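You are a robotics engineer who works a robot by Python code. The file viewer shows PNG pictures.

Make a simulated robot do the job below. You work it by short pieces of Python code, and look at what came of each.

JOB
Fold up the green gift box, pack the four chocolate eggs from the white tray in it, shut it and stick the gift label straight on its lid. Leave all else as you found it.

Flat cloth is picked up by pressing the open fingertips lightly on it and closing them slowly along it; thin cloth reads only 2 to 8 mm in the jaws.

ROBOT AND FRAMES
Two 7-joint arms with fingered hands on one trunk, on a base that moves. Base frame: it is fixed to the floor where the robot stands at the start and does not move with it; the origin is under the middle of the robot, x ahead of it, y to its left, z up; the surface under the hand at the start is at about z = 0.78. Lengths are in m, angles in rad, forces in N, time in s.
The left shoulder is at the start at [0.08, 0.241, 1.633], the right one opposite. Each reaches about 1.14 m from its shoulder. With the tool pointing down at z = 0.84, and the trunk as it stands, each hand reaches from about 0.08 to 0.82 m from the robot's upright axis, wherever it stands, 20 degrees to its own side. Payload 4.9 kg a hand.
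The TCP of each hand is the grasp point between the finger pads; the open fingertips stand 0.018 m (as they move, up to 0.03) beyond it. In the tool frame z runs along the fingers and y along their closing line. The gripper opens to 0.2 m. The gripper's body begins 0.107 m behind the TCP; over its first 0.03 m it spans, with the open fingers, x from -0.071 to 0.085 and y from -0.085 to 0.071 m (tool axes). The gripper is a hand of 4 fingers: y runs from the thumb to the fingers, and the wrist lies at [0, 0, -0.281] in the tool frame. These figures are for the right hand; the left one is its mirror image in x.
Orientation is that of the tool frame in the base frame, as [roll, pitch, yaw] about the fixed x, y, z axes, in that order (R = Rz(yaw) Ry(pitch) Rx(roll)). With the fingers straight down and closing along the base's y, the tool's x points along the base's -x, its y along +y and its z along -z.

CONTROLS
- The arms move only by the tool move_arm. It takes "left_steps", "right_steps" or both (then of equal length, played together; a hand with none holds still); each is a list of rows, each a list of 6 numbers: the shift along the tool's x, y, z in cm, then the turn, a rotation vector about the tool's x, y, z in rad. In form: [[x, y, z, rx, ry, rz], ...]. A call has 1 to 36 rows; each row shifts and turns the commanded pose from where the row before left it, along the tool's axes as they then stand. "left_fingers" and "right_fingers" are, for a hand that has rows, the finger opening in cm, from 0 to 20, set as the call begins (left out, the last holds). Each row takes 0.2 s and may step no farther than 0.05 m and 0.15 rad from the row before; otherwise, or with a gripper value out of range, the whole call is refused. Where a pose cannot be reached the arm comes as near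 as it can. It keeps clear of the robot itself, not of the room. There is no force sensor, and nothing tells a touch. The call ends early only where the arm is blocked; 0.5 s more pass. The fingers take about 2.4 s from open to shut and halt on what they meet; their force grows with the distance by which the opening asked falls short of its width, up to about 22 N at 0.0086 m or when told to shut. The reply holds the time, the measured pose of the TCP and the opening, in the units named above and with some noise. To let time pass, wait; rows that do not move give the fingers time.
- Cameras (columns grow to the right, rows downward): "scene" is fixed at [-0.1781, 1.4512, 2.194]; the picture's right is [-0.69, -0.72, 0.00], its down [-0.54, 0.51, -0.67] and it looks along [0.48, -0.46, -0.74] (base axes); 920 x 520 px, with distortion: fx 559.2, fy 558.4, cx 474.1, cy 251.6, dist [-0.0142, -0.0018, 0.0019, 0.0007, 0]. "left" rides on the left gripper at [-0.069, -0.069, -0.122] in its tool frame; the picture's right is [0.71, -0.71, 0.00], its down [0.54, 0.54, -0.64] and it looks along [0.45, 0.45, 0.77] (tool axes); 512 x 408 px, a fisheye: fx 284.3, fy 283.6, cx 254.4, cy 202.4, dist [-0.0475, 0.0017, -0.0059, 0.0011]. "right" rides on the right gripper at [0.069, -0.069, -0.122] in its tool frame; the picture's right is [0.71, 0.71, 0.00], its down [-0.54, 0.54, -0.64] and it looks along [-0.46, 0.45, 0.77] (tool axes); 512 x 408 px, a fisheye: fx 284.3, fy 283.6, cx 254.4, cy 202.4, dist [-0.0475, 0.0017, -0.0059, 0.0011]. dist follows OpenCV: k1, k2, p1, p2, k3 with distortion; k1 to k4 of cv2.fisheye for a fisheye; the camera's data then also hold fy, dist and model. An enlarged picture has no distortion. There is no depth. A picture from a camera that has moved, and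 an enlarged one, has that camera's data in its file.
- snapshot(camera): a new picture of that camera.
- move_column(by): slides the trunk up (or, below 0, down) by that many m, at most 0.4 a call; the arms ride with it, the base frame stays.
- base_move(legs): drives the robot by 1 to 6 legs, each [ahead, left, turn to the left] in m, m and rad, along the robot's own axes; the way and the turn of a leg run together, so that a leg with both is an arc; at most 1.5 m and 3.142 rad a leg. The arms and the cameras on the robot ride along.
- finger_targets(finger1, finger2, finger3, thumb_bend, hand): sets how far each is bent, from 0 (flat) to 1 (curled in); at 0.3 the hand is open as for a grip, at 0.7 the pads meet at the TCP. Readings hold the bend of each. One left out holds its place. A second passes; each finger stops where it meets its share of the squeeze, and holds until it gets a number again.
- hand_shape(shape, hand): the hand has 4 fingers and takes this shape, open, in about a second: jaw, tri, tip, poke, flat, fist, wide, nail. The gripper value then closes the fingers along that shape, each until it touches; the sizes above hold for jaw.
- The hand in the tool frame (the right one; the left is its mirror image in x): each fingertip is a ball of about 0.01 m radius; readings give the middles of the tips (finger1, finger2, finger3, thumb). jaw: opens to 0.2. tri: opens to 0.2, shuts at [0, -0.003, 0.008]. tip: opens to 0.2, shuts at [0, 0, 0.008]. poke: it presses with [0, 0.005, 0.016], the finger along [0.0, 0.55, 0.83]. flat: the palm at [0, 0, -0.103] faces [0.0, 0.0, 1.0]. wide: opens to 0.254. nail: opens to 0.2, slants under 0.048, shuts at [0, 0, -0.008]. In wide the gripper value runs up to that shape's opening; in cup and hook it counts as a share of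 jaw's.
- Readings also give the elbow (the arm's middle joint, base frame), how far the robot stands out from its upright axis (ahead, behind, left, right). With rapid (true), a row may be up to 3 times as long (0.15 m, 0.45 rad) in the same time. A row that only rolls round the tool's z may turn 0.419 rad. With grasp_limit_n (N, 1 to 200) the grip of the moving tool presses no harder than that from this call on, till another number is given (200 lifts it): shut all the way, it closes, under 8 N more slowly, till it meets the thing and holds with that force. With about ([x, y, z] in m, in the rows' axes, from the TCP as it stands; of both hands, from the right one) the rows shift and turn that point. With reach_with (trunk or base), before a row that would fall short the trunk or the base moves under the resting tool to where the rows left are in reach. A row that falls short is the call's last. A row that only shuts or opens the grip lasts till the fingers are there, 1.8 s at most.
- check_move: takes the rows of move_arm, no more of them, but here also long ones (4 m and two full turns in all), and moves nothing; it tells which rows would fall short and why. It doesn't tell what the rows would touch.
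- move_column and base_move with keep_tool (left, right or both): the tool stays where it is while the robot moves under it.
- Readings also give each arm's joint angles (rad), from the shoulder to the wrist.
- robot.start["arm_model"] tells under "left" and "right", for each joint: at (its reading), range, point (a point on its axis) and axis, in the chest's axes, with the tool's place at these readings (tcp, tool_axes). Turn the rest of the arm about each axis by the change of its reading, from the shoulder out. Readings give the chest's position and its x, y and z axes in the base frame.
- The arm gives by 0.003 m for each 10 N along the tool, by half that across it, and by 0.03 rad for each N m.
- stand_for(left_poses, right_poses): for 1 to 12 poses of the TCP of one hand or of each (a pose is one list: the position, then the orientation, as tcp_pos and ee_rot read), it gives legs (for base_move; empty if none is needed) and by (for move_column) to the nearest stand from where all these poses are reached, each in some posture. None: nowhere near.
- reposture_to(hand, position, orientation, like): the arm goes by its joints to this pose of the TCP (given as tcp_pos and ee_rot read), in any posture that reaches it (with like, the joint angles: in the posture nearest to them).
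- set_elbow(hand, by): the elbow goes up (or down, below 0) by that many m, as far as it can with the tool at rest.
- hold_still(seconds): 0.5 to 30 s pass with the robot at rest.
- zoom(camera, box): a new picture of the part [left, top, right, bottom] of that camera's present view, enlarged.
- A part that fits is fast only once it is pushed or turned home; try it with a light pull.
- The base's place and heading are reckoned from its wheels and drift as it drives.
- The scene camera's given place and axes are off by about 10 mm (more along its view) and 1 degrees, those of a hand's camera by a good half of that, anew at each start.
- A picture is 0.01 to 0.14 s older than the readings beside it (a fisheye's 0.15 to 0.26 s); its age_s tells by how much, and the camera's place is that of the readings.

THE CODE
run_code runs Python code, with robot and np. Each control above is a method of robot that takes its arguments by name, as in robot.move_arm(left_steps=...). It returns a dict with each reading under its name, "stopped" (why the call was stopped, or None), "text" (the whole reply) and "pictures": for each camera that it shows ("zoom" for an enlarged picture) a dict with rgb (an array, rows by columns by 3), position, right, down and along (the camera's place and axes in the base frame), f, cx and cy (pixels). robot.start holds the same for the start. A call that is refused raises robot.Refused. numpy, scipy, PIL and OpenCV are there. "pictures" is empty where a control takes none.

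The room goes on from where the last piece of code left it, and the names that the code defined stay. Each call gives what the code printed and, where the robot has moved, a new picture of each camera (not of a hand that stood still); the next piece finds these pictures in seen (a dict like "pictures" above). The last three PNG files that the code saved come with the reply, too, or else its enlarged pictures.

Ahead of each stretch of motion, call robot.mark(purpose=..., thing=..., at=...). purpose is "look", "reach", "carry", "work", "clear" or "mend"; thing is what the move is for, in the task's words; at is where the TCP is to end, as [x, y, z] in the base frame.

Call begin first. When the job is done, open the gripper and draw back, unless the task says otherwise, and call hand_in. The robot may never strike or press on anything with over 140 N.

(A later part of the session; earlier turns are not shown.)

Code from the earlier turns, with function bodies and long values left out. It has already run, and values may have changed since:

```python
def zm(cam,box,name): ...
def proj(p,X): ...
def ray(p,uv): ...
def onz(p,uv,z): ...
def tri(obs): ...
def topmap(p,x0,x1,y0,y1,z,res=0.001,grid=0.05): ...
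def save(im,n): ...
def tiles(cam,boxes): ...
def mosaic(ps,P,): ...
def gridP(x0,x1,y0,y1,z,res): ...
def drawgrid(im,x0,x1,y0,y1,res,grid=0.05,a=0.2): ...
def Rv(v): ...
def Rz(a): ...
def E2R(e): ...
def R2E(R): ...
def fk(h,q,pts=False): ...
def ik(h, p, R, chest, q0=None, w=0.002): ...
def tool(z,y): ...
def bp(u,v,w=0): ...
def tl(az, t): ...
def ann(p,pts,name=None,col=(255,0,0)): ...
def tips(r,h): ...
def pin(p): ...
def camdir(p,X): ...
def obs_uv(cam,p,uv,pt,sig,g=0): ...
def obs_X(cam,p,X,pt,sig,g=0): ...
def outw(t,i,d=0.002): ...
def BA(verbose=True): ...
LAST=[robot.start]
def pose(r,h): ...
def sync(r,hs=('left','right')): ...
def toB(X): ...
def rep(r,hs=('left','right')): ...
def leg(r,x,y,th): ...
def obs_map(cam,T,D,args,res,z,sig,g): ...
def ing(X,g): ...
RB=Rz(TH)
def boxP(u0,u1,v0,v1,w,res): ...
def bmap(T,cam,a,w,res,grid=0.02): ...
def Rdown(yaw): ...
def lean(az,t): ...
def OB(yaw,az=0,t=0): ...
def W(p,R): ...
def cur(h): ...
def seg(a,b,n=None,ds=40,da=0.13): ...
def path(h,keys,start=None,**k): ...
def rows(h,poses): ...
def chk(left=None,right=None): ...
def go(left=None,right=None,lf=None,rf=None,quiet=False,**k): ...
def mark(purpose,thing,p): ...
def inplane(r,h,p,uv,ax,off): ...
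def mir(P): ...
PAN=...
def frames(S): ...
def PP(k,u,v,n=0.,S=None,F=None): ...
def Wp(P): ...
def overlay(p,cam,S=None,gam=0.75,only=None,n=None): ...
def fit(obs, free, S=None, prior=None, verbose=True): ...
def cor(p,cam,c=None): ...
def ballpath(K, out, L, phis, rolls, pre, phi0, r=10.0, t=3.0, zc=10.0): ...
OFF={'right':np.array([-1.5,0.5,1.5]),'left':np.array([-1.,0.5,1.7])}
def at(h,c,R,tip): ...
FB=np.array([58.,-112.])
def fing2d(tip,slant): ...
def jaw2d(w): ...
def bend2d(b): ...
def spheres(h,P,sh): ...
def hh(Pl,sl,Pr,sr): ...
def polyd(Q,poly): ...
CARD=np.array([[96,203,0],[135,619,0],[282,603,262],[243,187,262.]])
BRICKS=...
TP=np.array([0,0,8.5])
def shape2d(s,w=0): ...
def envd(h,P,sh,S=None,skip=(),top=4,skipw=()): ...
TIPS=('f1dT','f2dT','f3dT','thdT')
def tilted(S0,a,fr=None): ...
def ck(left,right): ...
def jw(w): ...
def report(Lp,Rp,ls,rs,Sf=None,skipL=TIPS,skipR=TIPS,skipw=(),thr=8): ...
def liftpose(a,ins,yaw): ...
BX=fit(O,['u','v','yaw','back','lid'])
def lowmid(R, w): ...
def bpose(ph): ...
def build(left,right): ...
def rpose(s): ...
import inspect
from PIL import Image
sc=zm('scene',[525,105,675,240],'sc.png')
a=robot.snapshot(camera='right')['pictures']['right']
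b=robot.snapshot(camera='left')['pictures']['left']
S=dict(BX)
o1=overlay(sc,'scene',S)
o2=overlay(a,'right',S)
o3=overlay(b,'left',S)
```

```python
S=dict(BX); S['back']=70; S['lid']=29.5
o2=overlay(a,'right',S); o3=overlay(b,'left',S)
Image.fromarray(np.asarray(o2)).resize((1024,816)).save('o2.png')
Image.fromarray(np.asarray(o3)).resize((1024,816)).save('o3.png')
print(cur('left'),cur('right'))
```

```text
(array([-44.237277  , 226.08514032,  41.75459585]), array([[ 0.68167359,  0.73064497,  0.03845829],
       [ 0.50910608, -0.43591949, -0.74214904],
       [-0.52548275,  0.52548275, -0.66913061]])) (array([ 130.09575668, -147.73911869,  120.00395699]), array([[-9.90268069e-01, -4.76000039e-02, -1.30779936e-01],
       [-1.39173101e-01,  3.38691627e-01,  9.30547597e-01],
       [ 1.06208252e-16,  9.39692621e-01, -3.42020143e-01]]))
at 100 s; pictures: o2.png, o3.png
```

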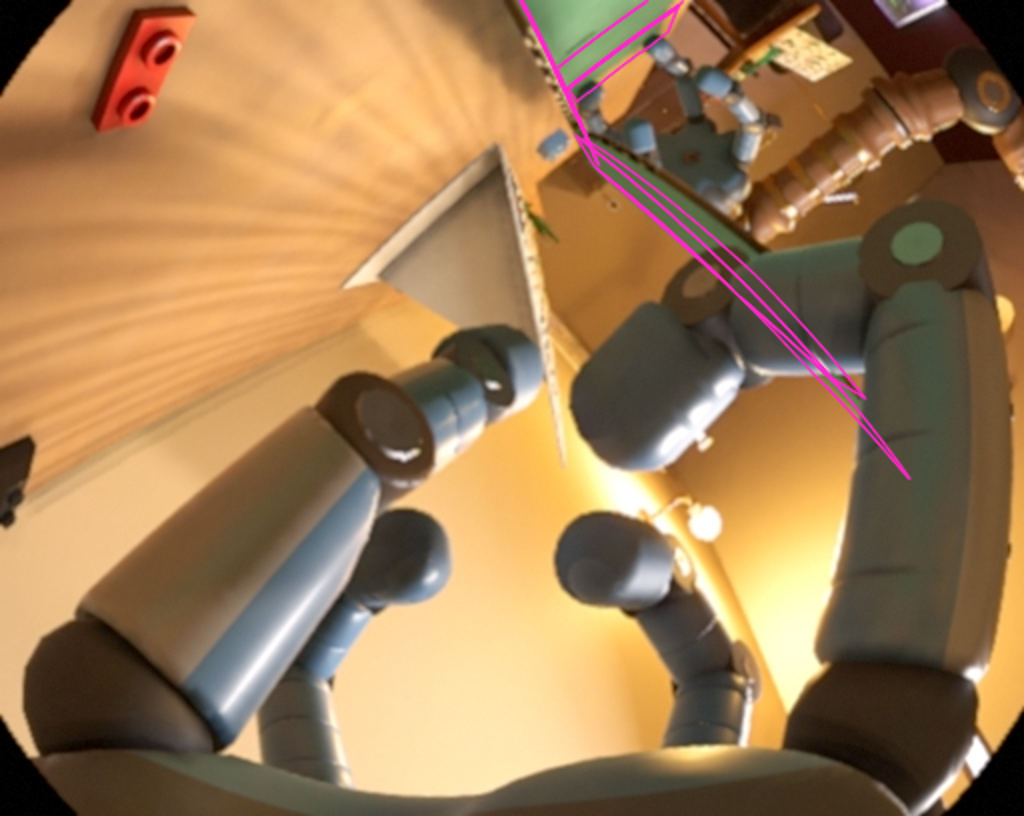

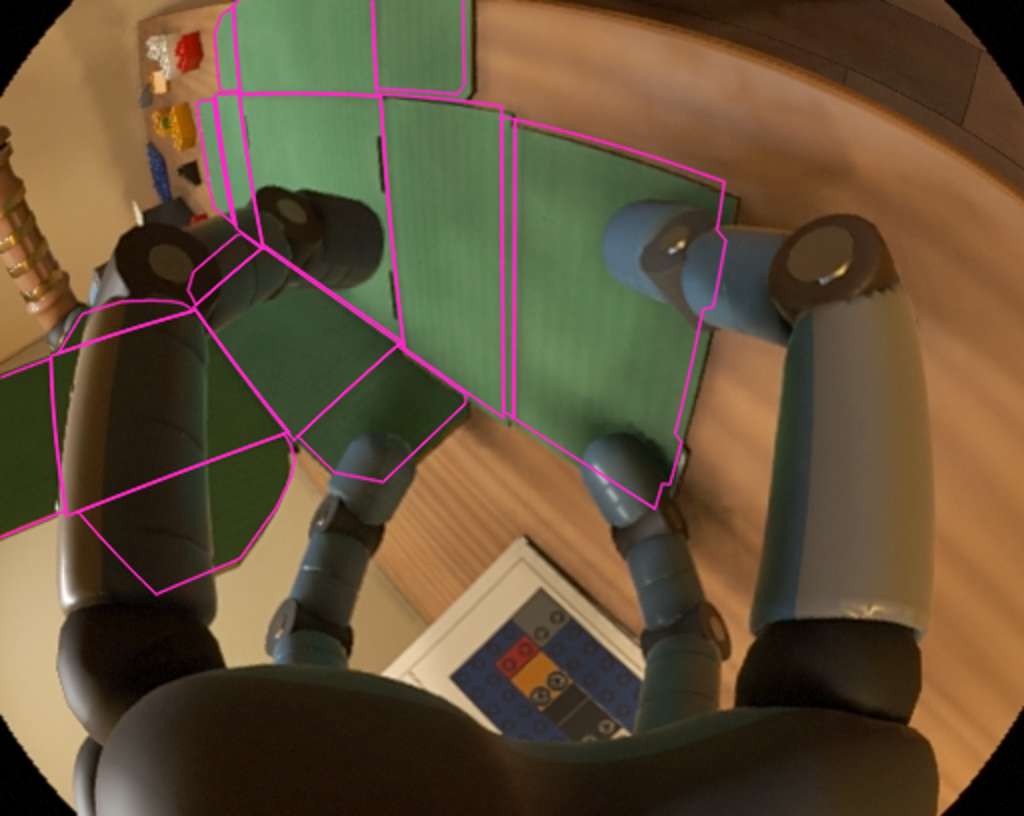

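```python
BX['back']=70; BX['lid']=29.5
```

```text
at 100 s; pictures: none, as the robot has not moved
```

```python
print(TIPS, CARD, BRICKS)
Rf=OB(12,-168,56)
cF=PP('front',-143.5,85); print('F edge',cF,'table edge',-160+0.085*cF[1])
c0=np.array([cF[0]-24,cF[1]-3,-14]); c1=np.array([cF[0]+11,cF[1],-15])
keys=[((95,-205,135),OB(90,-90,64)),((10,-200,125),OB(70,-110,54)),((-110,-90,85),OB(38,-142,50)),((-185,35,30),OB(18,-162,54)),at('right',c0,Rf,TP),at('right',c1,Rf,TP)]
Rp=path('right',keys)
report(None,Rp,jw(90),shape2d('poke'),skipR=(),thr=15)
print(ck(None,Rp))
```

```text
('f1dT', 'f2dT', 'f3dT', 'thdT') [[ 96. 203.   0.]
 [135. 619.   0.]
 [282. 603. 262.]
 [243. 187. 262.]] [(-137, -250, 25, 26), (124, -191, 18, 14), (-25, -318, 34, 26), (20, -318, 22, 26), (88, -305, 24, 26), (215, -258, 36, 26), (305, -165, 24, 26), (287, -290, 28, 26), (-130, -352, 30, 26), (48, 400, 24, 26)]
F edge [-180.24166624   73.63369576    1.5       ] table edge -153.74113586015818
13 [('R', 11.5, 'thdT', 'front')]
14 [('R', 0.1, 'thdT', 'front')]
15 [('R', 14.9, 'thdT', 'front')]
16 [('R', -3.0, 'f3m', 'front'), ('R', 1.4, 'thdT', 'table')]
rows 17
right hand would fall short: row 12 (row 12: the arm would meet the robot's body; short by 0.01 m and 0.017 rad; another posture of the arm reaches the last pose; with reach_with the robot looks for a place from which the rows are in reach)
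at 100 s; pictures: scene
```

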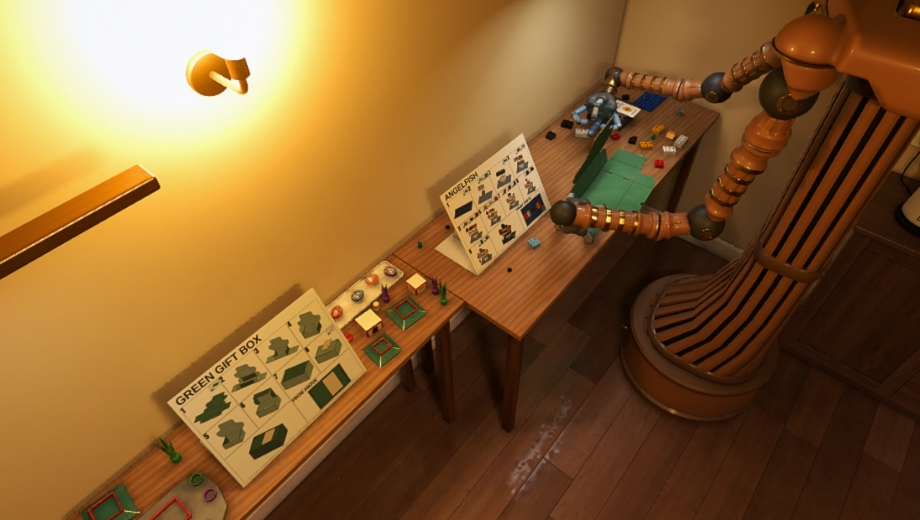

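```python
def fpath(az,ln,roll,v=80,dep=11):
    Rf=OB(az+180+roll,az,ln)
    cF=PP('front',-143.5,v+10)
    c0=np.array([cF[0]-22,cF[1]-6,-14]); c1=np.array([cF[0]+dep,cF[1],-15])
    keys=[((95,-205,135),OB(90,-90,64)),((10,-200,125),OB(75,-105,54)),((-110,-80,85),OB((75+az+180+roll)/2,(-105+az)/2,50)),((-190,45,30),Rf),at('right',c0,Rf,TP),at('right',c1,Rf,TP)]
    return path('right',keys),Rf
for az,ln,roll in [(-170,45,0),(-155,45,-15),(-155,52,-15),(-140,48,-25),(-140,55,-25),(-140,55,25),(-125,55,-30)]:
    Rp,Rf=fpath(az,ln,roll)
    print(az,ln,roll,ck(None,Rp)[:150]); print('   ',envd('right',Rp[-1],shape2d('poke'),BX,(),4),hh(cur('left'),jw(90),Rp[-1],shape2d('poke')))
r=LAST[0]; print([k for k in r.keys()]); print(r['text'][:2500])
```

```text
-170 45 0 right hand would fall short: row 12 (row 12: the arm would meet the robot's body; short by 0.009 m and 0.035 rad; another posture of the arm reaches t
    [(-1.2, 'f3m', 'front'), (2.1, 'thdT', 'table'), (10.5, 'thd', 'eFL'), (54.0, 'thdT', 'base')] (105.7, 'f1d', 'f2p')
-155 45 -15 right hand would fall short: row 13 (row 13: the arm would meet the robot's body; short by 0.009 m and 0.035 rad; another posture of the arm reaches t
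    [(-12.0, 'f3m', 'front'), (2.1, 'thdT', 'table'), (11.3, 'thd', 'eFL'), (54.0, 'thdT', 'base')] (117.2, 'f1d', 'f2m')
-155 52 -15 right hand would fall short: row 13 (row 13: the arm would meet the robot's body; short by 0.008 m and 0.035 rad; another posture of the arm reaches t
    [(-7.9, 'f3m', 'front'), (2.1, 'thdT', 'table'), (12.1, 'thd', 'eFL'), (54.0, 'thdT', 'base')] (124.0, 'f1d', 'f2m')
-140 48 -25 right hand would fall short: row 14 (row 14: the arm would meet the robot's body; short by 0.026 m and 0.087 rad; another posture of the arm reaches t
    [(-12.3, 'f3p', 'front'), (-6.9, 'f3p', 'table'), (12.5, 'thdT', 'eFL'), (51.6, 'f2m', 'base')] (121.7, 'f1dT', 'f2m')
-140 55 -25 right hand would fall short: row 14 (row 14: the arm would meet the robot's body; short by 0.019 m and 0.052 rad; another posture of the arm reaches t
    [(-6.6, 'f3d', 'front'), (-6.0, 'f3p', 'table'), (12.5, 'thdT', 'eFL'), (54.0, 'thdT', 'base')] (129.2, 'f1dT', 'f2m')
-140 55 25 right hand would fall short: row 15 (row 15: the arm would meet the robot's body; short by 0.012 m and 0.0 rad; another posture of the arm reaches the
    [(1.9, 'thm', 'front'), (2.1, 'thdT', 'table'), (12.5, 'thdT', 'eFL'), (38.0, 'f3m', 'base')] (114.7, 'f1m', 'f2p')
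-125 55 -30 every row is in reach
    [(-13.5, 'f3p', 'table'), (-9.8, 'f3p', 'front'), (12.5, 'thdT', 'eFL'), (38.1, 'f3p', 'base')] (125.1, 'f1dT', 'f2m')
['stopped', 'text', 't', 'left_tcp_pos', 'left_ee_rot', 'left_grip_width', 'left_shape', 'left_bend', 'left_fingertips', 'left_joint angles', 'left_elbow', 'right_tcp_pos', 'right_ee_rot', 'right_grip_width', 'right_shape', 'right_bend', 'right_fingertips', 'right_joint angles', 'right_elbow', "right joints allow a turn about the tool's z of", 'trunk travel left (down, up)', 'robot x, y, heading', 'stands out', 'chest position', 'chest axes', 'pictures']
t: 100.4
left_tcp_pos: [0.6078, 0.2095, 0.8281]
left_ee_rot: [2.496, 0.554, 0.87]
left_grip_width: 0.0881
left_shape: wide
left_bend: [0.52, 0.52, 0.52, 0.52]
left_fingertips: [[-0.0549, -0.0001, 0.0083], [0.0002, 0.0541, 0.0088], [0.0552, 0.0008, 0.0086], [0.0, -0.0541, 0.0079]]
left_joint angles: [0.274, 0.047, 0.204, 1.604, 0.782, -1.953, -1.035]
left_elbow: [0.2374, 0.1338, 1.029]
right_tcp_pos: [0.8603, -0.1184, 0.9012]
right_ee_rot: [1.918, 0.0, -2.768]
right_grip_width: 0.0
right_shape: poke
right_bend: [0.75, 0.75, 0.75, 0.82]
right_fingertips: [[0.0355, -0.0003, -0.0382], [0.0003, 0.0338, -0.0379], [-0.0336, -0.0002, -0.0385], [0.0002, 0.0, 0.0074]]
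right_joint angles: [0.494, 0.536, -0.522, 0.922, 1.449, -1.714, -1.808]
right_elbow: [0.5564, -0.4132, 1.1085]
right joints allow a turn about the tool's z of: [4.712, -1.047]
trunk travel left (down, up): [-0.49, 0.35]
robot x, y, heading: [0.1674, -0.1552, 0.238]
stands out: [0.797, 0.3, 0.523, 0.444]
chest position: [0.1711, -0.1525, 1.4723]
chest axes: [[0.9725, 0.233, -0.0026], [-0.233, 0.9725, 0.0004], [0.0026, 0.0002, 1.0]]
at 100 s; pictures: scene
```

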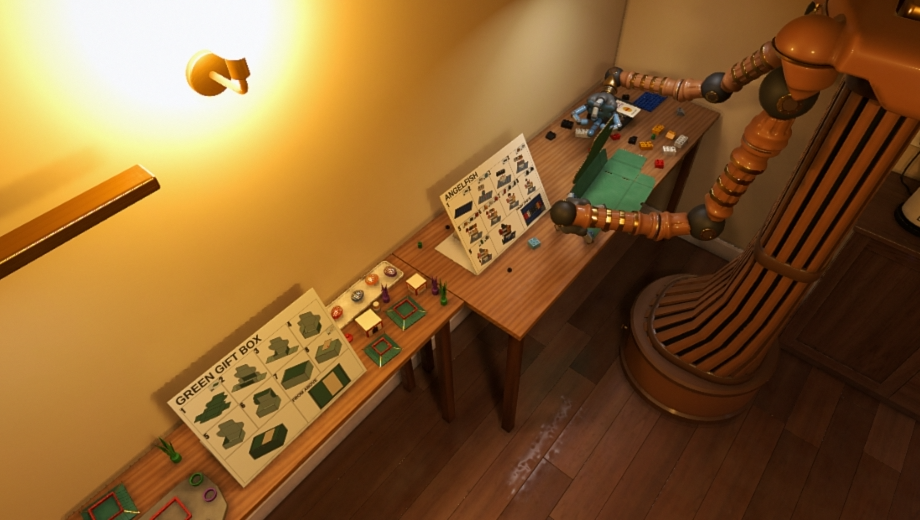

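```python
res=[]
for az in (-135,-128,-120,-112):
  for ln in (45,52,60,68):
    for roll in (0,15,30,45,60,75):
        Rp,Rf=fpath(az,ln,roll,v=70)
        e=[x for x in envd('right',Rp[-1],shape2d('poke'),BX,TIPS,6) if x[1]!='thdT']
        # thumb direction in box frame
        td=Rf@np.array([0,0.55,0.83])
        res.append((e[0][0],az,ln,roll,e[0][1:],td.round(2)))
res.sort(key=lambda x:-x[0])
for x in res[:16]:
    Rp,Rf=fpath(*x[1:4],v=70)
    print(x,ck(None,Rp)[:90])
```

```text
(4.9, -135, 68, 30, ('thd', 'front'), array([0.48, 0.86, 0.13])) every row is in reach
(4.9, -128, 68, 30, ('thd', 'front'), array([0.37, 0.92, 0.13])) every row is in reach
(4.9, -120, 68, 30, ('thd', 'front'), array([0.24, 0.96, 0.13])) every row is in reach
(4.1, -135, 68, 45, ('thd', 'front'), array([0.37, 0.92, 0.05])) every row is in reach
(4.1, -128, 68, 45, ('thd', 'front'), array([0.26, 0.96, 0.05])) every row is in reach
(3.2, -135, 60, 30, ('thm', 'front'), array([ 0.48,  0.87, -0.  ])) every row is in reach
(3.1, -128, 60, 30, ('thm', 'front'), array([ 0.37,  0.92, -0.  ])) every row is in reach
(2.1, -120, 60, 30, ('thp', 'front'), array([ 0.24,  0.97, -0.  ])) every row is in reach
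(1.2, -135, 52, 15, ('thm', 'front'), array([ 0.59,  0.79, -0.09])) every row is in reach
(0.9, -135, 60, 15, ('f3d', 'front'), array([0.6 , 0.8 , 0.05])) every row is in reach
(0.9, -128, 60, 15, ('f3d', 'front'), array([0.49, 0.86, 0.05])) every row is in reach
(0.9, -120, 60, 15, ('f3d', 'front'), array([0.37, 0.92, 0.05])) every row is in reach
(0.9, -112, 60, 15, ('f3d', 'front'), array([0.24, 0.97, 0.05])) every row is in reach
(0.7, -135, 68, 60, ('thm', 'front'), array([ 0.28,  0.95, -0.06])) every row is in reach
(0.4, -128, 52, 15, ('thm', 'front'), array([ 0.49,  0.86, -0.09])) every row is in reach
(0.3, -135, 60, 45, ('thm', 'front'), array([ 0.37,  0.92, -0.08])) every row is in reach
at 100 s; pictures: scene
```

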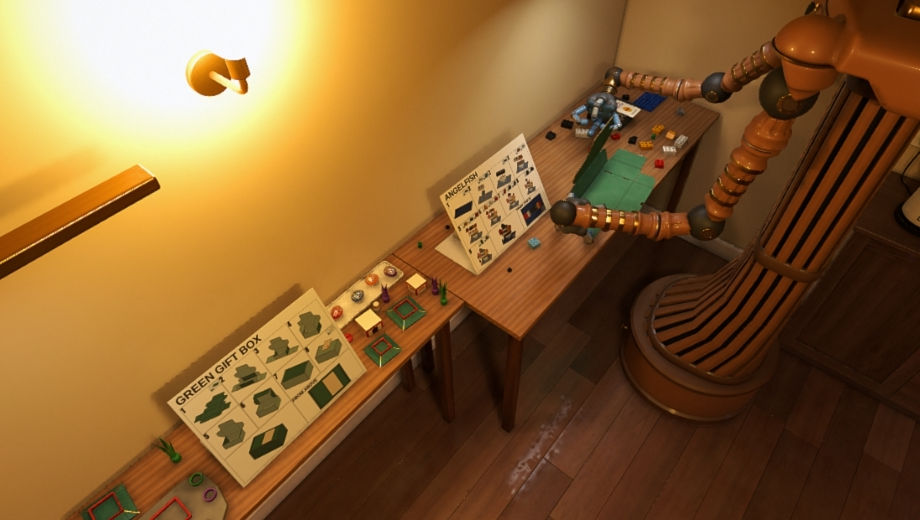

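```python
Rf=OB(-135+180+22,-135,66)
vF=72
def Fpt(a,rho,n=-11.5,v=vF): 
    S=dict(BX); S['front']=a; return PP('front',-66.5-rho,v,n,S=S)
c1=Fpt(0,67,-17); c0=c1+[-32,-25,1]
keys=[((95,-205,135),OB(90,-90,64)),((10,-200,125),OB(80,-105,60)),((-115,-95,80),OB(72,-124,62)),((-200,10,20),Rf),at('right',c0,Rf,TP),at('right',c1,Rf,TP)]
Rp1=path('right',keys)
report(None,Rp1,jw(90),shape2d('poke'),skipR=(),thr=12)
print(ck(None,Rp1))
angs=[5,15,28,42,56,70,84,98,110,120,127,132]
Rp2=[at('right',Fpt(a,np.interp(a,[0,30,132],[67,60,58])),OB(67,-135,np.interp(a,[20,110],[66,56])),TP) for a in angs]
def Sf(i): S=dict(BX); S['front']=angs[i]; return S
report(None,Rp2,jw(90),shape2d('poke'),Sf,thr=10)
print(ck(None,Rp1+Rp2)); print(Rp2[-1][0])
```

```text
13 [('R', 11.4, 'thdT', 'front')]
14 [('R', 6.7, 'f3m', 'front')]
15 [('R', 2.6, 'f3d', 'front'), ('R', 8.9, 'f3d', 'table')]
16 [('R', 0.7, 'f3dT', 'front'), ('R', 0.7, 'thdT', 'table')]
rows 17
every row is in reach
0 [('R', 0.1, 'thd', 'front'), ('R', 0.3, 'thdT', 'table')]
1 [('R', -0.1, 'thdT', 'table'), ('R', 0.4, 'thd', 'front')]
2 [('R', 0.7, 'thd', 'front'), ('R', 7.7, 'thd', 'table')]
3 [('R', 0.7, 'thd', 'front')]
4 [('R', 0.7, 'thd', 'front')]
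5 [('R', 0.7, 'thd', 'front')]
6 [('R', 0.6, 'thd', 'front')]
7 [('R', 0.4, 'thd', 'front')]
8 [('R', 0.3, 'thd', 'front')]
9 [('R', 0.1, 'thd', 'front')]
10 [('R', -0.1, 'thd', 'front')]
11 [('R', -0.2, 'thd', 'front')]
rows 12
right hand would fall short: row 25, 26 (row 25: the arm would meet the other arm; short by 0.011 m and 0.017 rad; another posture of the arm reaches the last pose; with reach_with the robot looks for a place from which the rows are in reach)
[-73.93208022  60.21922158  56.25054153]
at 100 s; pictures: scene
```

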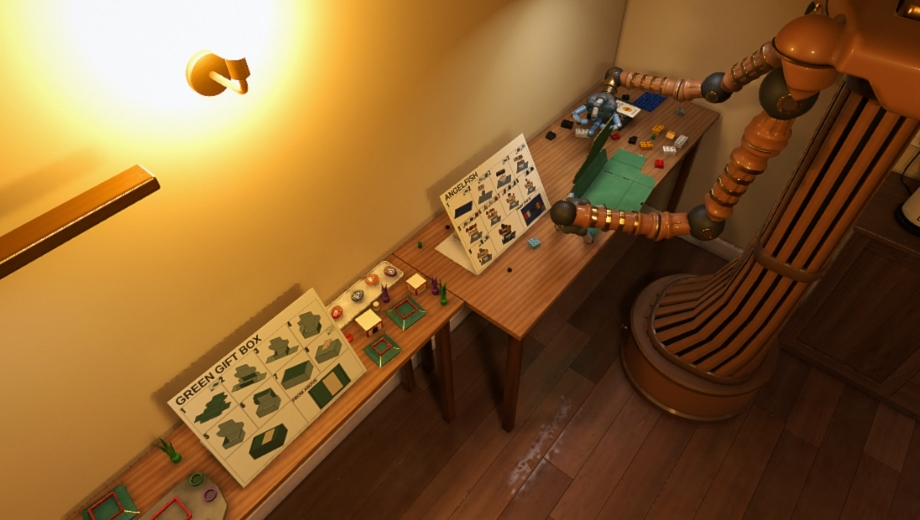

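```python
c1=Fpt(0,69.5,-16); c0=c1+[-26,-20,0]
keys=[((95,-205,135),OB(90,-90,64)),((10,-200,125),OB(80,-105,60)),((-115,-95,80),OB(72,-124,62)),((-200,10,20),Rf),at('right',c0,Rf,TP)]
Rp1=path('right',keys)
report(None,Rp1,jw(90),shape2d('poke'),skipR=(),thr=12)
mark('reach','front wall of the gift box',Rp1[-1][0])
r=go(right=Rp1)
a=r['pictures']['right']
Image.fromarray(overlay(a,'right',BX)).resize((1024,816)).save('o2.png')
```

```text
13 [('R', 11.4, 'thdT', 'front')]
14 [('R', 6.2, 'thdT', 'front')]
15 [('R', 6.8, 'f3m', 'front')]
rows 16
t 106.0 stopped None base [0.1674, -0.1553, 0.238] chest z 1.4723
  right tcpB [-202.6   33.4  -10.6] err [-2.5 -1.2  1.2] [-2.  0. -2.] w 0.0 poke [0.75, 0.75, 0.75, 0.82]
    tipsB [[-254.3, 28.1, -7.4], [-227.2, 27.2, 33.4], [-201.9, -9.9, 16.5], [-197.9, 38.3, -13.7]] q [0.016, -0.675, -0.262, 1.775, 1.342, -0.461, -2.126]
Traceback (most recent call last):
  File "code80", line 8, in <module>
    a=r['pictures']['right']
      ~~~~~~~~~~~~~^^^^^^^^^
KeyError: 'right'
at 106 s; pictures: scene, right
```

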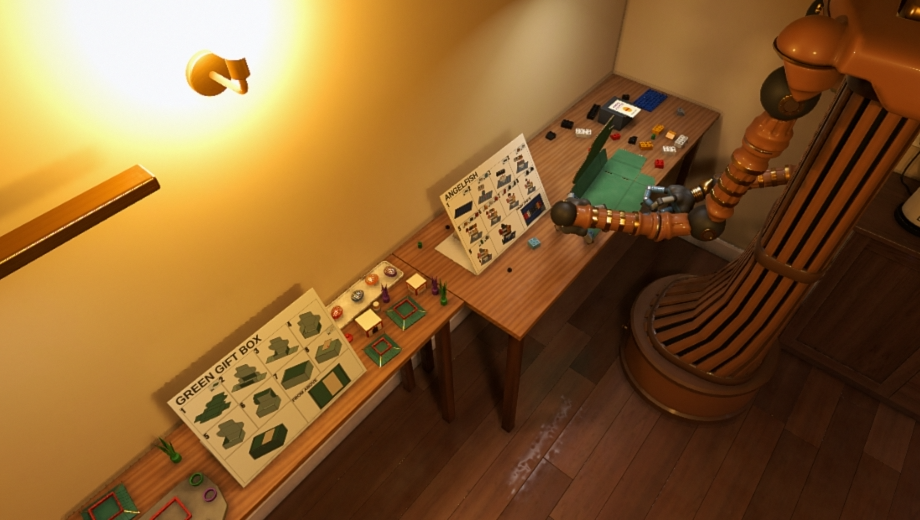

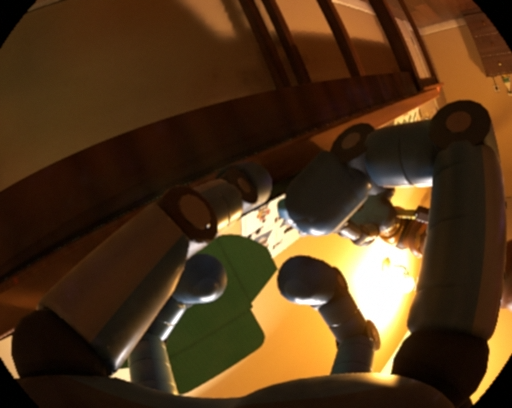

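```python
def snap(c): return robot.snapshot(camera=c)['pictures'][c]
a=snap('right')
Image.fromarray(overlay(a,'right',BX,gam=0.5)).resize((1024,816)).save('o2.png')
angs=[0,5,15,28,42,56,70,84,98,110,120,127,132]
for vend in (50,40,30):
    Rp2=[at('right',c1,Rf,TP)]+[at('right',Fpt(a_,np.interp(a_,[0,10,35,132],[69.5,68,60,58]),v=np.interp(a_,[20,100],[72,vend])),OB(67,-135,np.interp(a_,[20,110],[66,60])),TP) for a_ in angs[1:]]
    print(vend,ck(None,Rp2))
```

```text
50 every row is in reach
40 every row is in reach
30 every row is in reach
at 106 s; pictures: scene, o2.png
```

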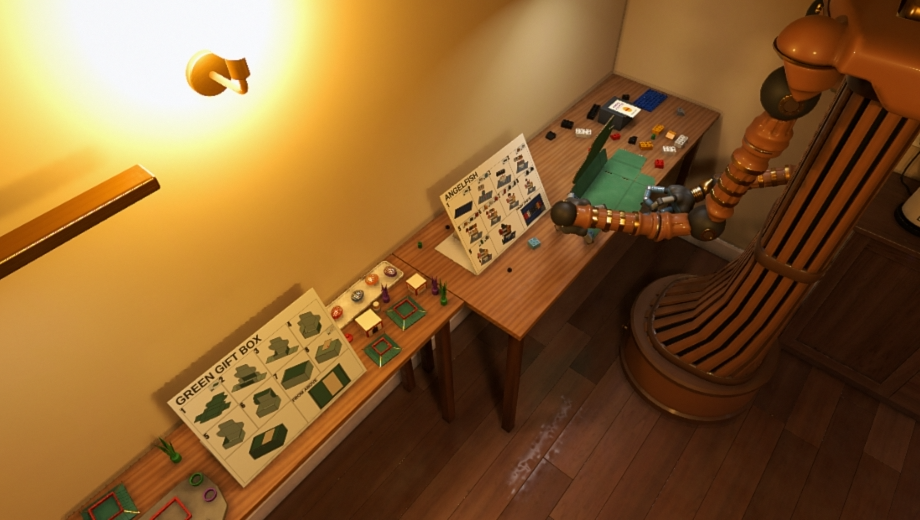

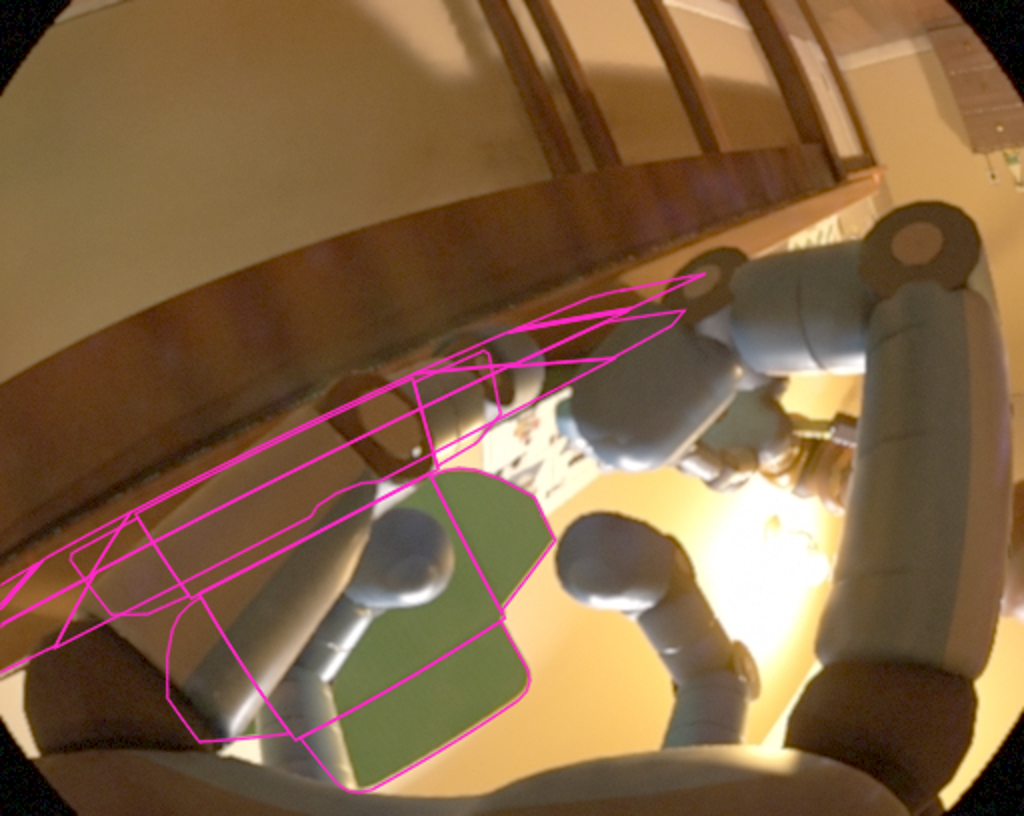

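```python
vend=48
Rp2=[at('right',c1,Rf,TP)]+[at('right',Fpt(a_,np.interp(a_,[0,10,35,132],[69.5,68,60,58]),v=np.interp(a_,[20,100],[72,vend])),OB(67,-135,np.interp(a_,[20,110],[66,60])),TP) for a_ in angs[1:]]
mark('work','front wall of the gift box',Rp2[-1][0])
r=go(right=[Rp2[0]]+Rp2[:7])
rep(r,['left'])
sc=zm('scene',[525,105,675,240],'sc.png')
S=dict(BX); S['front']=70
Image.fromarray(overlay(sc,'scene',S)).save('o1.png')
b=snap('left'); Image.fromarray(overlay(b,'left',S)).resize((1024,816)).save('o3.png')
```

```text
t 108.0 stopped None base [0.1674, -0.1553, 0.238] chest z 1.4727
  right tcpB [-137.4   41.8   57.2] err [-2.7  0.1  0.8] [-5.  4.  4.] w 0.0 poke [0.75, 0.75, 0.75, 0.79]
    tipsB [[-189.0, 36.4, 62.9], [-160.1, 37.4, 102.4], [-134.6, 0.8, 86.5], [-131.3, 45.8, 50.4]] q [0.031, -0.604, -0.307, 1.965, 0.773, -0.576, -1.513]
t 108.0 stopped None base [0.1674, -0.1553, 0.238] chest z 1.4727
  left tcpB [-42.5 227.9  48.9] err [1.8 1.8 7.1] [ 5. -0. -4.] w 0.0894 wide [0.52, 0.52, 0.52, 0.52]
    tipsB [[-79.8, 193.9, 72.0], [-2.6, 197.6, 71.2], [-6.4, 250.9, 15.8], [-80.7, 245.6, 16.2]] q [0.274, 0.047, 0.204, 1.599, 0.791, -1.941, -1.035]
at 108 s; pictures: scene, right, sc.png, o1.png, o3.png
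```

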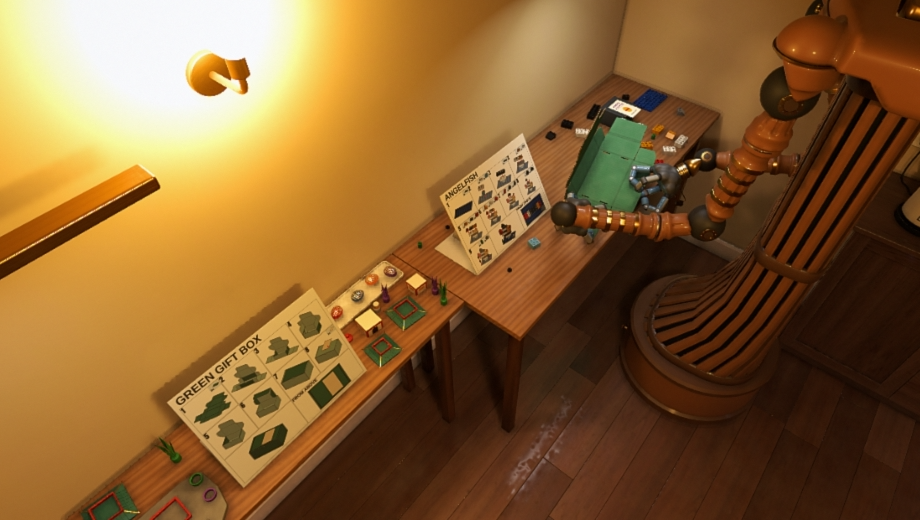

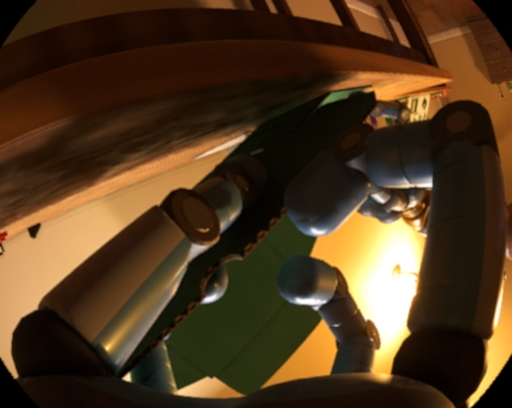

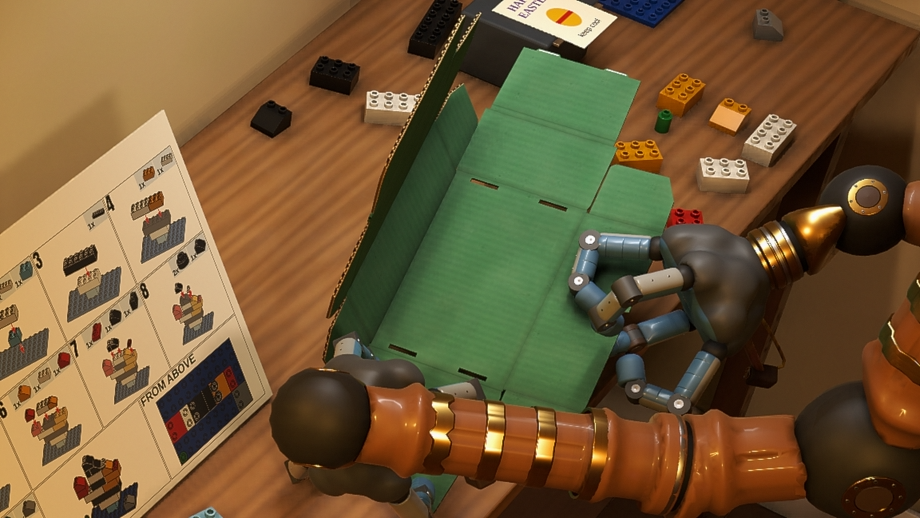

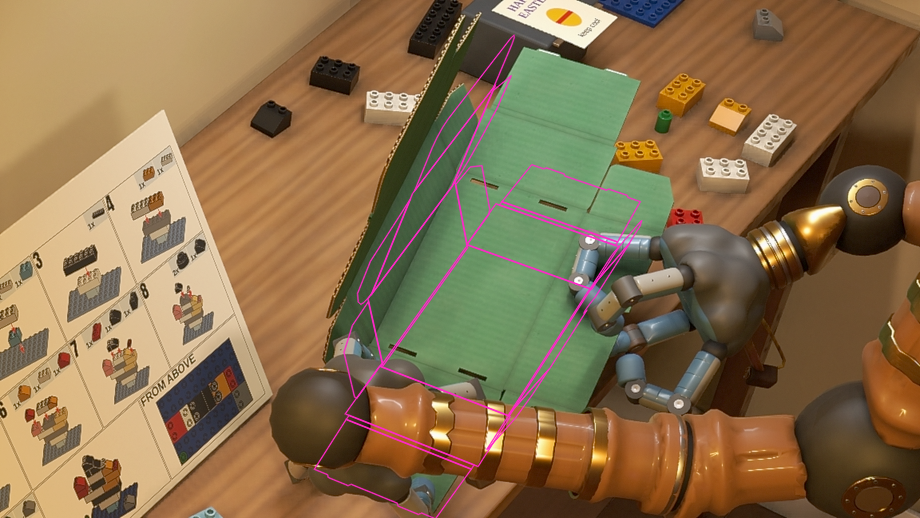

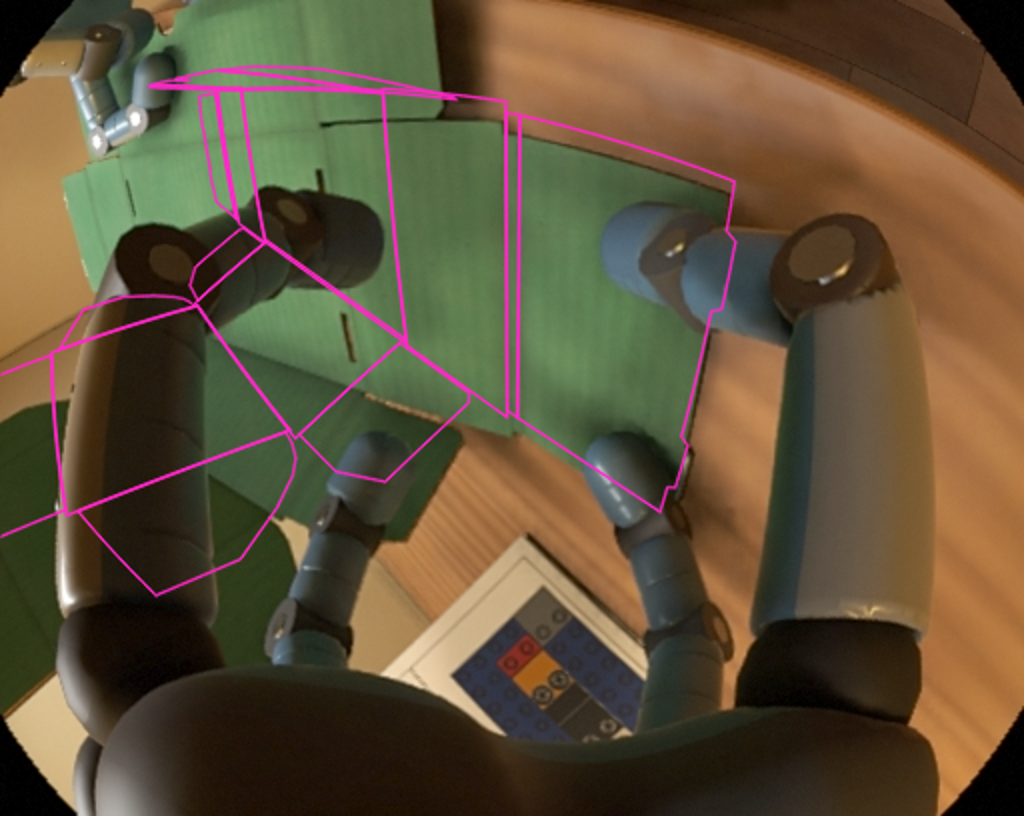

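```python
a=snap('right')
s2=zm('scene',[590,150,680,225],'s2.png')
obs=[('scene',sc,(524,47),'iR',(60.5,-269,1.5)),('scene',sc,(639,79),'iR',(-60.5,-269,1.5)),
('scene',sc,(484,184),'base',(35,-102,1.5)),('scene',sc,(552,205),'base',(-35,-102,1.5)),
('scene',sc,(403,350),'base',(35,102,1.5)),('scene',sc,(472,375),'base',(-35,102,1.5)),
('left',b,(348/2,338/2),'base',(35,102,1.5)),('left',b,(322/2,123/2),'base',(-67.5,108,1.5)),('left',b,(130/2,195/2),'base',(-35,-102,1.5)),('left',b,(506/2,122/2),'oL',(-67.5,186.5,1.5)),('left',b,(508/2,435/2),'oL',(67.5,186.5,1.5))]
S1=fit(obs,['u','v','yaw','w','pitch','roll','oL'],BX)
Image.fromarray(overlay(sc,'scene',S1)).save('o1.png')
Image.fromarray(overlay(b,'left',S1)).resize((1024,816)).save('o3.png')
```

```text
{'u': -18.2, 'v': 11.4, 'yaw': 5.8, 'w': 68.0, 'pitch': -0.4, 'roll': -19.6, 'oL': -3.3} res [0.8 2.1 1.1 1.1 0.2 0.9 0.2 1.2 2.3 1.6 2. ]
at 108 s; pictures: s2.png, o1.png, o3.png
```

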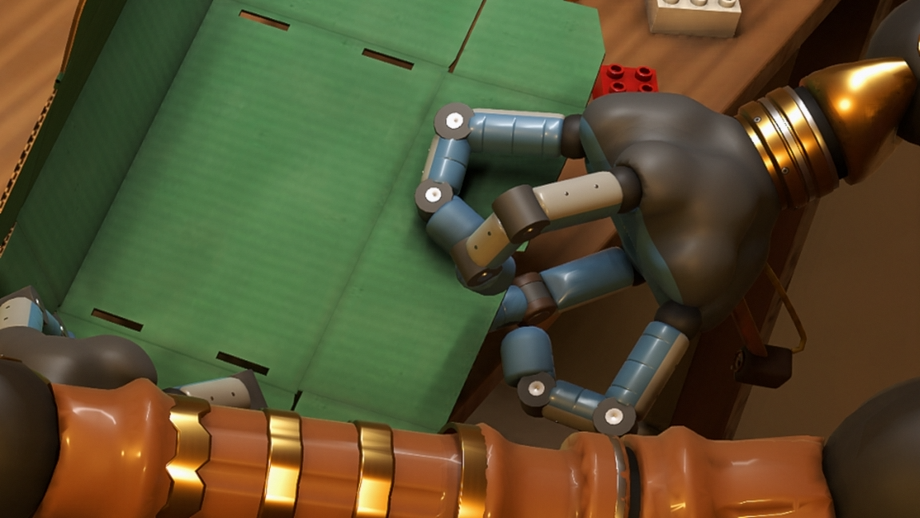

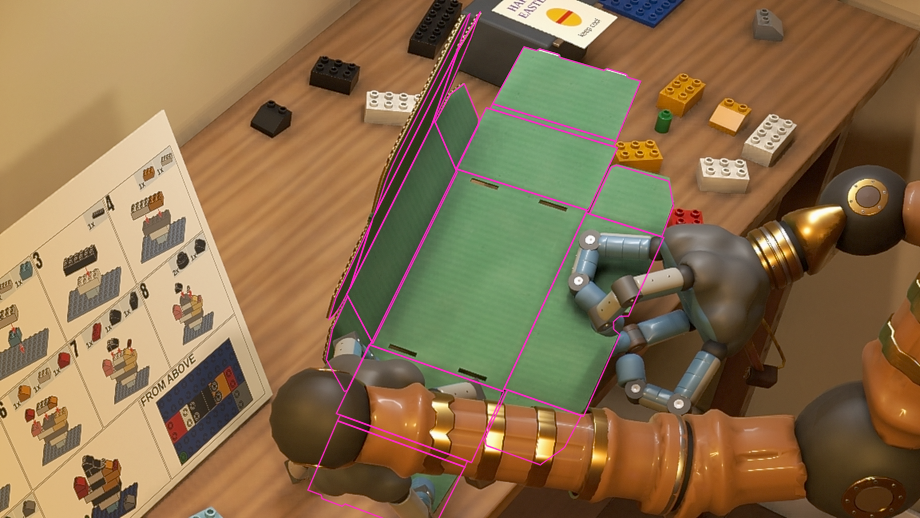

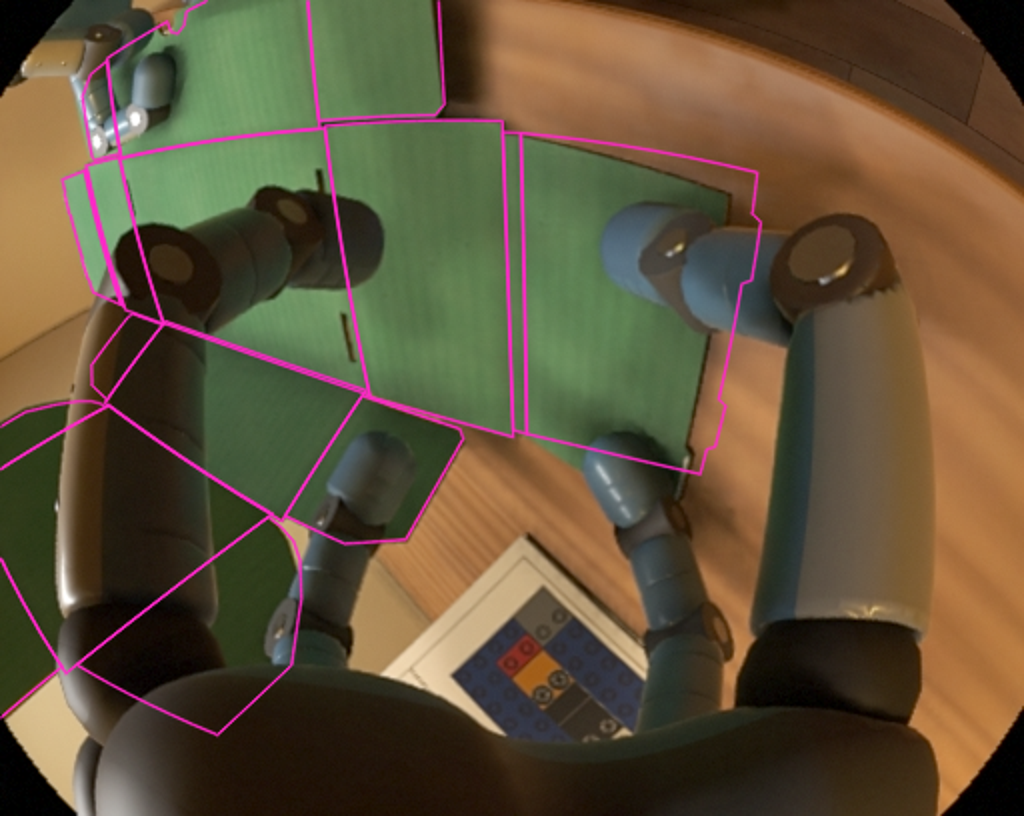

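```python
print(FB, OFF)
r=LAST[0]
Pm=(toB(pose(r,'right')[0])*1000, RB.T@pose(r,'right')[1])
print(Pm[0],cur('right')[0], r['right_fingertips'])
c,ra,na=spheres('right',cur('right'),shape2d('poke'))
R_,t_=frames(S1)['front']
Q=(c-t_)@R_
for q,r_,n_ in zip(Q,ra,na):
    if n_.startswith(('f3','th','f2')): print(n_,r_,(q+[66.5,0,0]).round(0))
print(((toB(tips(r,'right'))*1000-t_)@R_+[66.5,0,0]).round(1))
print(PP('sL',0,190,S=S1),PP('sL',-60,190,S=S1),PP('sL',60,190,S=S1))
```

```text
[  58. -112.] {'right': array([-3.5,  1. ,  0.8]), 'left': array([-0.3,  1.7,  0.5])}
[-137.44517375   41.81553706   57.2       ] [-134.77437808   41.70821708   56.37311176] [[0.0355, -0.0003, -0.0382], [0.0003, 0.0338, -0.0379], [-0.0337, 0.0008, -0.0376], [-0.0004, -0.0031, 0.0095]]
f2p 13.5 [-118.  -18.   86.]
f2p 13.5 [-107.   -7.   90.]
f2p 13.5 [-97.   5.  95.]
f2p 13.5 [-86.  17.  99.]
f2p 13.5 [-76.  28. 104.]
f2m 12.0 [-72.  31.  95.]
f2m 12.0 [-69.  33.  86.]
f2m 12.0 [-65.  35.  78.]
f2m 12.0 [-62.  38.  69.]
f2d 12.0 [-64.  34.  61.]
f2d 12.0 [-67.  30.  53.]
f2dT 10.5 [-69.  26.  45.]
f3p 13.5 [-81. -73.  36.]
f3p 13.5 [-66. -69.  34.]
f3p 13.5 [-50. -65.  31.]
f3p 13.5 [-35. -61.  28.]
f3p 13.5 [-19. -57.  26.]
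f3m 12.0 [-20. -48.  23.]
f3m 12.0 [-21. -38.  21.]
f3m 12.0 [-23. -29.  19.]
f3m 12.0 [-24. -19.  16.]
f3d 12.0 [-32. -15.  16.]
f3d 12.0 [-40. -10.  16.]
f3dT 10.5 [-48.  -6.  15.]
thp 13.5 [-129.  -48.  -26.]
thp 13.5 [-118.  -36.  -24.]
thp 13.5 [-107.  -24.  -23.]
thp 13.5 [-96. -12. -22.]
thp 13.5 [-84.   0. -21.]
thm 12.0 [-78.   7. -18.]
thm 12.0 [-72.  14. -15.]
thm 12.0 [-66.  21. -12.]
thm 12.0 [-60.  28.  -9.]
thd 12.0 [-53.  35.  -6.]
thd 12.0 [-47.  42.  -3.]
thdT 10.5 [-41.  49.   0.]
[[-100.9   41.6    8.9]
 [ -71.8   26.6   45.3]
 [ -50.2   -4.8   17.1]
 [ -42.7   49.2   -2.1]]
[-35.67016863 187.85971185   1.48729272] [-95.36331366 181.81054767   1.11844503] [ 24.0229764  193.90887604   1.8561404 ]
at 108 s; pictures: none, as the robot has not moved
```

```python
mark('mend','front wall of the gift box',cur('right')[0])
r=robot.finger_targets(finger3=0.3,hand='right'); rep(r)
print(r['right_fingertips'])
sc=zm('scene',[525,105,675,240],'sc.png')
b=snap('left'); Image.fromarray(overlay(b,'left',S1)).resize((1024,816)).save('o3.png')
Image.fromarray(overlay(sc,'scene',S1)).save('o1.png')
```

```text
t 109.3 stopped None base [0.1674, -0.1553, 0.238] chest z 1.4728
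  left tcpB [-42.5 228.2  49.1] err [1.7 2.1 7.3] [ 7. -2. -2.] w 0.0885 wide [0.52, 0.52, 0.52, 0.52]
    tipsB [[-79.8, 194.1, 72.0], [-2.6, 197.9, 71.4], [-5.3, 250.2, 15.6], [-80.7, 245.9, 16.3]] q [0.274, 0.047, 0.204, 1.599, 0.792, -1.939, -1.035]
  right tcpB [-137.3   41.5   57.4] err [-2.5 -0.2  1. ] [-3.  2. -0.] w 0.0457 fingers [0.75, 0.75, 0.62, 0.77]
    tipsB [[-188.9, 36.3, 63.0], [-160.0, 37.1, 102.6], [-116.7, -3.4, 87.1], [-130.7, 44.5, 48.6]] q [0.03, -0.604, -0.305, 1.963, 0.78, -0.572, -1.517]
[[0.0355, -0.0003, -0.0382], [0.0003, 0.0338, -0.0379], [-0.0498, -0.0003, -0.0289], [-0.0006, -0.0053, 0.0101]]
at 109 s; pictures: scene, right, sc.png, o3.png, o1.png
```

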